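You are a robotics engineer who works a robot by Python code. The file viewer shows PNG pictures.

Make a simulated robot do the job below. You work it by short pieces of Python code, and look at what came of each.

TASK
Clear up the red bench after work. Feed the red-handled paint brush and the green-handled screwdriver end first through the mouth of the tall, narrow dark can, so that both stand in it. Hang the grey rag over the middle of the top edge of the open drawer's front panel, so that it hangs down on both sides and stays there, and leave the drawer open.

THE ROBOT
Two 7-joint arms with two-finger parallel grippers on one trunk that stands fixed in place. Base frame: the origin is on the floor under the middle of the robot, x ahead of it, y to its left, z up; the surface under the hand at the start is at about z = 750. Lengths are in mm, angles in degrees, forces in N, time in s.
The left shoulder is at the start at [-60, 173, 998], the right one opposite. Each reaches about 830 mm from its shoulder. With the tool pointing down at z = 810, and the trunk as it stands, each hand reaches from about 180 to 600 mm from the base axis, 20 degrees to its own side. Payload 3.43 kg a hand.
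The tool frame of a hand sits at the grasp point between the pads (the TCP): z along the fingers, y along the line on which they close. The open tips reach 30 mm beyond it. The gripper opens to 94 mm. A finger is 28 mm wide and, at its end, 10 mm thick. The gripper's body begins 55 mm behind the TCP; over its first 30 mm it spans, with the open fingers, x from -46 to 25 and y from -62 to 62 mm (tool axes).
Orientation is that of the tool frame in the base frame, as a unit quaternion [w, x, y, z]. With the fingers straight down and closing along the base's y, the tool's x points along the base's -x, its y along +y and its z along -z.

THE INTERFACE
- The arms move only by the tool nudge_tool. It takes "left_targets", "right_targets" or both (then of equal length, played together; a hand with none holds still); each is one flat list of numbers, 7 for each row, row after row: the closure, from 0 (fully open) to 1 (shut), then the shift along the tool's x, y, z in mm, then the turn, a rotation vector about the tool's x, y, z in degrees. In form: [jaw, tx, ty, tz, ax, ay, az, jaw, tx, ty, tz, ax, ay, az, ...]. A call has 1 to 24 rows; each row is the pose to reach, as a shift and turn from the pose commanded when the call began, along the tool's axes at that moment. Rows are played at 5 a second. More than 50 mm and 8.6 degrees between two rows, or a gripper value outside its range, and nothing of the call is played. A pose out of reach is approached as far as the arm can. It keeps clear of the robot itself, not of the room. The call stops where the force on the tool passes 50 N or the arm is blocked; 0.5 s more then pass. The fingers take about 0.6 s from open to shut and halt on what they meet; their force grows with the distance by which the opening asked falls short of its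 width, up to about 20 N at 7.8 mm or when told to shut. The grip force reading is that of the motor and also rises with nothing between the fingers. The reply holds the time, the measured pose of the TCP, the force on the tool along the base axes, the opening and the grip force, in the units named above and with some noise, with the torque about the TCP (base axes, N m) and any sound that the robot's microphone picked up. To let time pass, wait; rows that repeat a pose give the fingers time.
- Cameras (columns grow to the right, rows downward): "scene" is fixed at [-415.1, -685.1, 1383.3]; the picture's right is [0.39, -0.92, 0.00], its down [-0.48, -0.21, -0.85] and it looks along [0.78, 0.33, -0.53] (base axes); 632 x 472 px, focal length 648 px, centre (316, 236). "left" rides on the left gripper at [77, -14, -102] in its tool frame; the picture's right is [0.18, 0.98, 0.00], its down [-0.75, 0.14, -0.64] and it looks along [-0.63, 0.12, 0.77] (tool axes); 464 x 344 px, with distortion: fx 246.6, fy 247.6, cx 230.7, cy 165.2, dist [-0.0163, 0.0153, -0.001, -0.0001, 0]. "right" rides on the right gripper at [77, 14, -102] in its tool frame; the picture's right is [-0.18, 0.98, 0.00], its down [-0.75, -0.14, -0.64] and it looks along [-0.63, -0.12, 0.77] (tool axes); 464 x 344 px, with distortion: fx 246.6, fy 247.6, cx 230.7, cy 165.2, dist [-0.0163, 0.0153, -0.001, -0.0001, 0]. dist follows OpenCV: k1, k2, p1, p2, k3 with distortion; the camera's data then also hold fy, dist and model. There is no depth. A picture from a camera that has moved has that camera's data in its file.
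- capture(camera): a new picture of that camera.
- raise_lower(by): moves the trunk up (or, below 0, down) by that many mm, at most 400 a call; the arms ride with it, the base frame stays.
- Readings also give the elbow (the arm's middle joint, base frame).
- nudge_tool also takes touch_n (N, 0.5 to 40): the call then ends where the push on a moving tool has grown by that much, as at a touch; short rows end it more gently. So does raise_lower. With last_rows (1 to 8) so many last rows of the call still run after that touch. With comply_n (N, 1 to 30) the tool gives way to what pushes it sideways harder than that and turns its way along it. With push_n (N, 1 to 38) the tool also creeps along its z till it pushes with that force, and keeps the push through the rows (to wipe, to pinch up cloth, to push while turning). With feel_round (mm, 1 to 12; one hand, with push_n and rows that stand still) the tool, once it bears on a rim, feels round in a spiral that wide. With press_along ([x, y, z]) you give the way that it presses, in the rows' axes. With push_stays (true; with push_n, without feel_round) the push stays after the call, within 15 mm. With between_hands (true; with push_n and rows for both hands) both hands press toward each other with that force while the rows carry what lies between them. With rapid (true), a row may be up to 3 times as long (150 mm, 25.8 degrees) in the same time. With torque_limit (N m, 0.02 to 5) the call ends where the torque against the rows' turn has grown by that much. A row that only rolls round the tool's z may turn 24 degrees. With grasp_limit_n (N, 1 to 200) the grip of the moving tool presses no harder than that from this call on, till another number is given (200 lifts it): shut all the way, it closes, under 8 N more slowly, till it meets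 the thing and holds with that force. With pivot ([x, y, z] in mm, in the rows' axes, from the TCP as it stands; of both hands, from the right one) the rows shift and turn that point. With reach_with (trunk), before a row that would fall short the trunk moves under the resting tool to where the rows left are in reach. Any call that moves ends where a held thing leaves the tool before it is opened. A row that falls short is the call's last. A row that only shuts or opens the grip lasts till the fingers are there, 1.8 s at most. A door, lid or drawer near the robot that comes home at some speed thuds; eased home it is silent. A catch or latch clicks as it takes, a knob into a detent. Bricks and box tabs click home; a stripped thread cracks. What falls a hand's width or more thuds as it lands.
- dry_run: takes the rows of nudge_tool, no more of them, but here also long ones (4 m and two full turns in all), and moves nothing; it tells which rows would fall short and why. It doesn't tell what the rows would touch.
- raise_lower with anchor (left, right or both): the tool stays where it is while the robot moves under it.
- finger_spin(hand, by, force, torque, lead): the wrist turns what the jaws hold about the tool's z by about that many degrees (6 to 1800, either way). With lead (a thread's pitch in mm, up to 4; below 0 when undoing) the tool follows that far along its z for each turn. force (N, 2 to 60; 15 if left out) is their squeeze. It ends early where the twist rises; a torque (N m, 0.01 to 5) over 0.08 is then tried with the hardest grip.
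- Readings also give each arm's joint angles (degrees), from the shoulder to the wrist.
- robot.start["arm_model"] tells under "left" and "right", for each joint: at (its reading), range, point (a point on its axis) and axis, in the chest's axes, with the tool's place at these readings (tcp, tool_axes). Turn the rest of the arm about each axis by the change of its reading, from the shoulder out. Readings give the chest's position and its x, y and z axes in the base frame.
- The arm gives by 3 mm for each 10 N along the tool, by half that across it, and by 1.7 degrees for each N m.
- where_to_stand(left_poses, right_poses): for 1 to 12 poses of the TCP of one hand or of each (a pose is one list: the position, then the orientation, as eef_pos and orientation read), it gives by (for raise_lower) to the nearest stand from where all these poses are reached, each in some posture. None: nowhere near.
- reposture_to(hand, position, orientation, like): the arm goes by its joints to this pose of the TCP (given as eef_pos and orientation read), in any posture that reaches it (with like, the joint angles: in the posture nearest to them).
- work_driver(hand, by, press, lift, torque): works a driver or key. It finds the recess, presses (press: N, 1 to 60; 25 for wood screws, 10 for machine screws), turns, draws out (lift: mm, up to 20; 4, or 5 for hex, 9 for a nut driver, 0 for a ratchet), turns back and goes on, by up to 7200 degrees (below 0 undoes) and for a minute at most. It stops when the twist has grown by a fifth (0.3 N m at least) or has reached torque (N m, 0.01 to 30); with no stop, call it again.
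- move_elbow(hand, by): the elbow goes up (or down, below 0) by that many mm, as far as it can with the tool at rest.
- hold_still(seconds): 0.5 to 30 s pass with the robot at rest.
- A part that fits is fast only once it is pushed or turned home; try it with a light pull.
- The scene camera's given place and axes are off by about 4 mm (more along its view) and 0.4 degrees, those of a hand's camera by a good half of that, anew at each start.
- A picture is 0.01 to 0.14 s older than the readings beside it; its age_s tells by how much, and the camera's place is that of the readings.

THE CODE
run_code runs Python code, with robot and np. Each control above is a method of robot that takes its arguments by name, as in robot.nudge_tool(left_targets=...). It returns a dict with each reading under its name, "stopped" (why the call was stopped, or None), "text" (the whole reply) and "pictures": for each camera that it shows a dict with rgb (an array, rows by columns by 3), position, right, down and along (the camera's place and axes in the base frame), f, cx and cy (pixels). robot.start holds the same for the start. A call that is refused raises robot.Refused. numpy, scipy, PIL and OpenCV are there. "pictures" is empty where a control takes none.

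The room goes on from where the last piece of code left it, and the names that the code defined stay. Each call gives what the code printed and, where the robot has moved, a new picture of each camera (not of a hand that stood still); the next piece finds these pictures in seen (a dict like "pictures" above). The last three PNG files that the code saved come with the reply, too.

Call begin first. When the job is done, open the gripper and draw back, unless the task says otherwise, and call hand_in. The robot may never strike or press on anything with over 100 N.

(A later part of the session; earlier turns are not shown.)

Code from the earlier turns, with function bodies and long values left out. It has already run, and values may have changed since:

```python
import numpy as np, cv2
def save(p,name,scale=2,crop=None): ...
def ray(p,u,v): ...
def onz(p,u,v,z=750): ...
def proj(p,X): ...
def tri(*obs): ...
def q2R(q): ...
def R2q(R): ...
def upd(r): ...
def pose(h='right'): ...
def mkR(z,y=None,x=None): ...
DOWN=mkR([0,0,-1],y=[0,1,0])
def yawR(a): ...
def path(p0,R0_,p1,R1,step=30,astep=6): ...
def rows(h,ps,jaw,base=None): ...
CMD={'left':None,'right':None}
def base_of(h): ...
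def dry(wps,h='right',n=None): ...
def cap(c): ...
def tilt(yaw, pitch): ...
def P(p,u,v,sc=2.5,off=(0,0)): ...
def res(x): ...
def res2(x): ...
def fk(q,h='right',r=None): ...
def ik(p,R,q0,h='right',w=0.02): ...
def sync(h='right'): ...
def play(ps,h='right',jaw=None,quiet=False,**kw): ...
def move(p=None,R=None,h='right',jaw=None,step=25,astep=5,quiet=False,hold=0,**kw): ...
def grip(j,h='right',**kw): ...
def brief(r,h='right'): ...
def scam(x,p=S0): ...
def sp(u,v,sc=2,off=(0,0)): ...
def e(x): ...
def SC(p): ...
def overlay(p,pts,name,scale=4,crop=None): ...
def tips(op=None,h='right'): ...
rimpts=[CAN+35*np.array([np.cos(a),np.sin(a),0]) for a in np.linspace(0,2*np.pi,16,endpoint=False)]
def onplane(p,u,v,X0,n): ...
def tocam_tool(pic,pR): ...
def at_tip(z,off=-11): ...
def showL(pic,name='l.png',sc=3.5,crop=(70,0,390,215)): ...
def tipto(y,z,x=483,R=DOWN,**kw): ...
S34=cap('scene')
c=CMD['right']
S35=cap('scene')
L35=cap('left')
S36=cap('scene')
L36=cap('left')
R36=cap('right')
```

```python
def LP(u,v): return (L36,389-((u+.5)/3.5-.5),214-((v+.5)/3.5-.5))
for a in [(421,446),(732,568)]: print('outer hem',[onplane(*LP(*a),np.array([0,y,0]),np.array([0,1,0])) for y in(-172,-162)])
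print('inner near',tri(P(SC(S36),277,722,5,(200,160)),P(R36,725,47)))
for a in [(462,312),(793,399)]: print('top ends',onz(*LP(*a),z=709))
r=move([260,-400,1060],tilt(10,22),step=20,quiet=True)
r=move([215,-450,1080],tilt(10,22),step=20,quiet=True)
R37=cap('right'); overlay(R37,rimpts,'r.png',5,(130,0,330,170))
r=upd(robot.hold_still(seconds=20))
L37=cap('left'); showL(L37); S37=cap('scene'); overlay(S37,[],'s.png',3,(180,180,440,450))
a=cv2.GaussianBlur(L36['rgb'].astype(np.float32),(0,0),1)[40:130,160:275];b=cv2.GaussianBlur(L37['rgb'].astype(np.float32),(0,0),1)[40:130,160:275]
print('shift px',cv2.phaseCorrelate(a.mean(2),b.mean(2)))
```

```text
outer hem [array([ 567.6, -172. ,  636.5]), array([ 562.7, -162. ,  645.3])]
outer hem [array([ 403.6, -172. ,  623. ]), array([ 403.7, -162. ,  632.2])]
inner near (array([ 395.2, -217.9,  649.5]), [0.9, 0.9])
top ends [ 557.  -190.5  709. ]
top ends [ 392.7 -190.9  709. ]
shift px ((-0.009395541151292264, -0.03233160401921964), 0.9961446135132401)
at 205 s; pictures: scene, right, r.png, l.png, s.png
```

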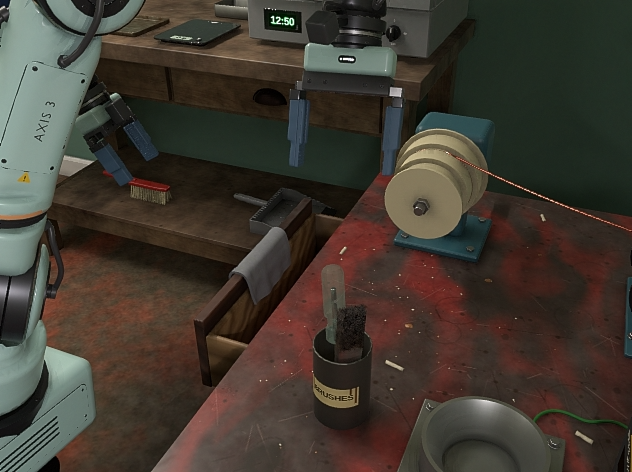

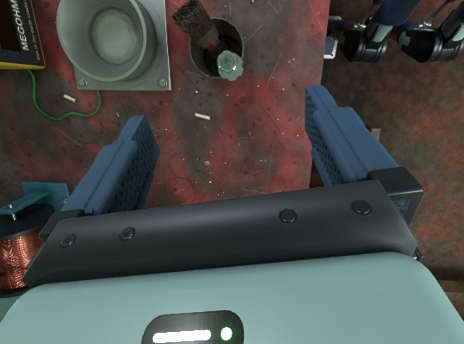

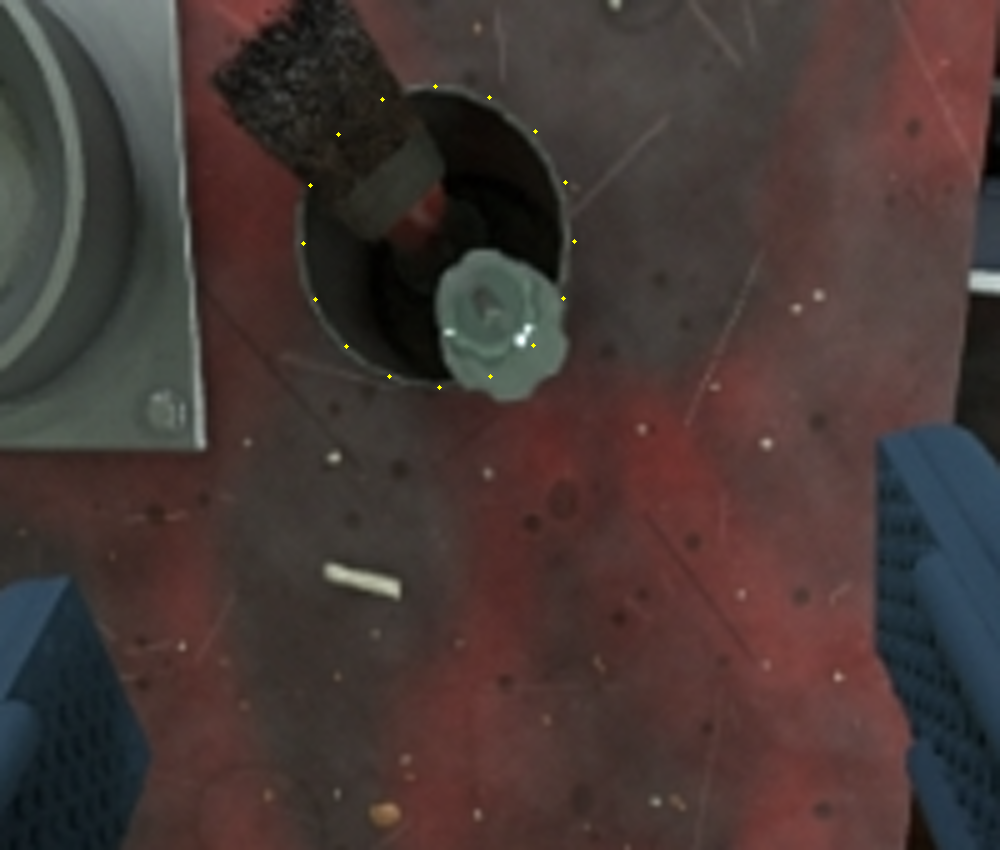

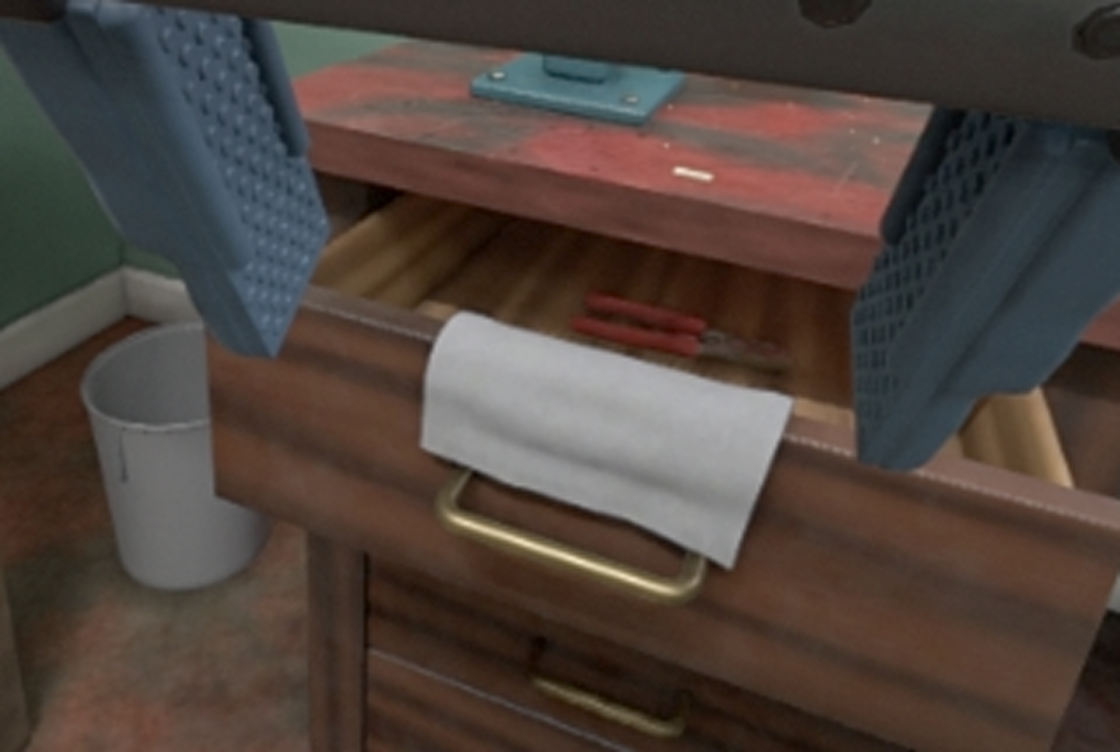

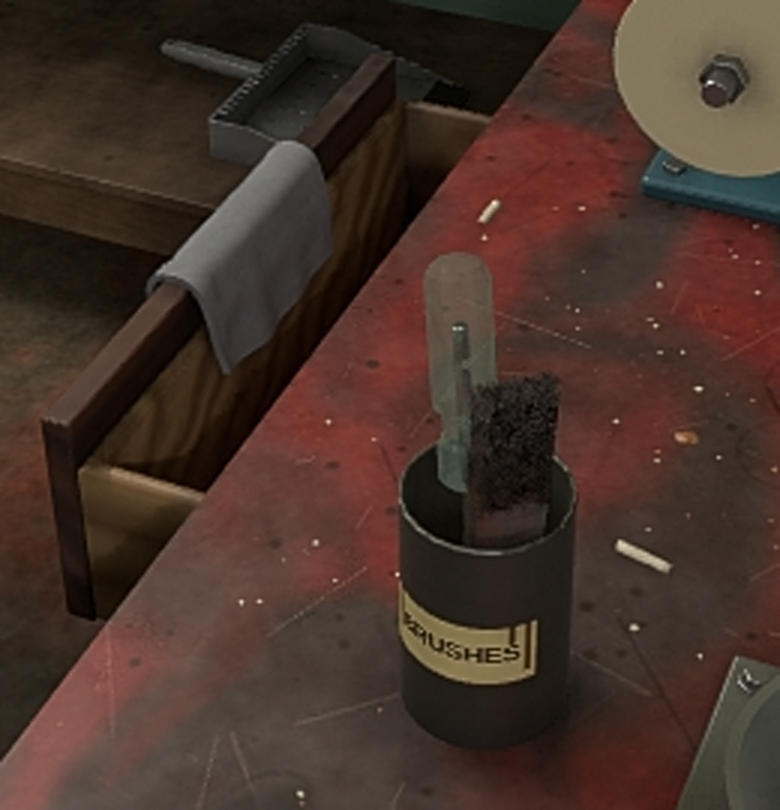

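```python
r=move([380,100,1020],tilt(-45,-10),h='left',quiet=True)
r=move([310,120,1070],DOWN,h='left')
brief(r,'right')
```

```text
t=209.8 left p=[ 310.3  120.3 1070.4] x=[-1.0, 0.0, 0.0] z=[0.0, 0.002, -1.0] F=[0.4, -0.2, 0.5] M=[-0.01, 0.01, -0.03] open=94.1 grip=0.0 q=[-26.7, 5.4, -0.1, 96.6, -22.0, 80.0, 29.3] stop=None
t=209.8 right p=[ 216.7 -449.4 1082.8] x=[-0.912, -0.162, 0.376] z=[-0.37, -0.066, -0.927] F=[0.0, -0.4, -0.2] M=[-0.01, 0.01, 0.0] open=93.6 grip=0.1 q=[-38.9, 4.1, -67.2, 81.2, -23.6, 97.6, -38.6] stop=None
at 210 s; pictures: scene, left
```

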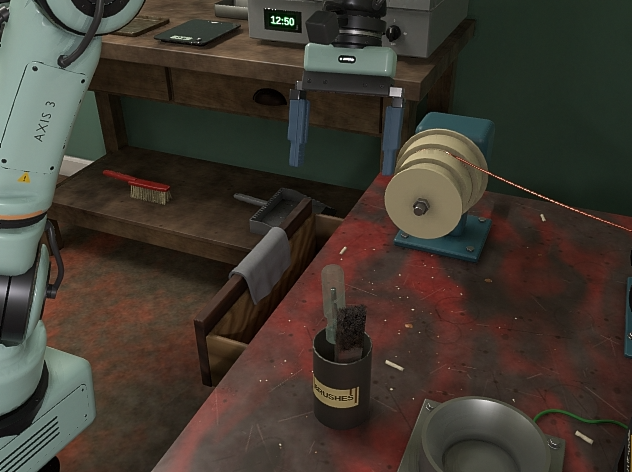

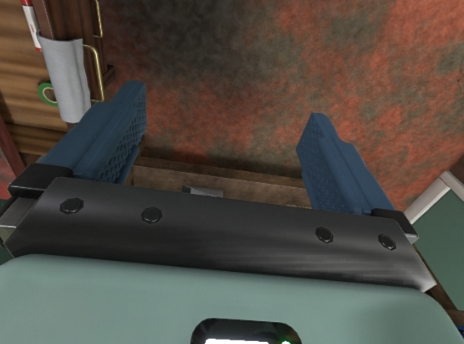

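Request:
hand_in()

```text
Handed in.
```

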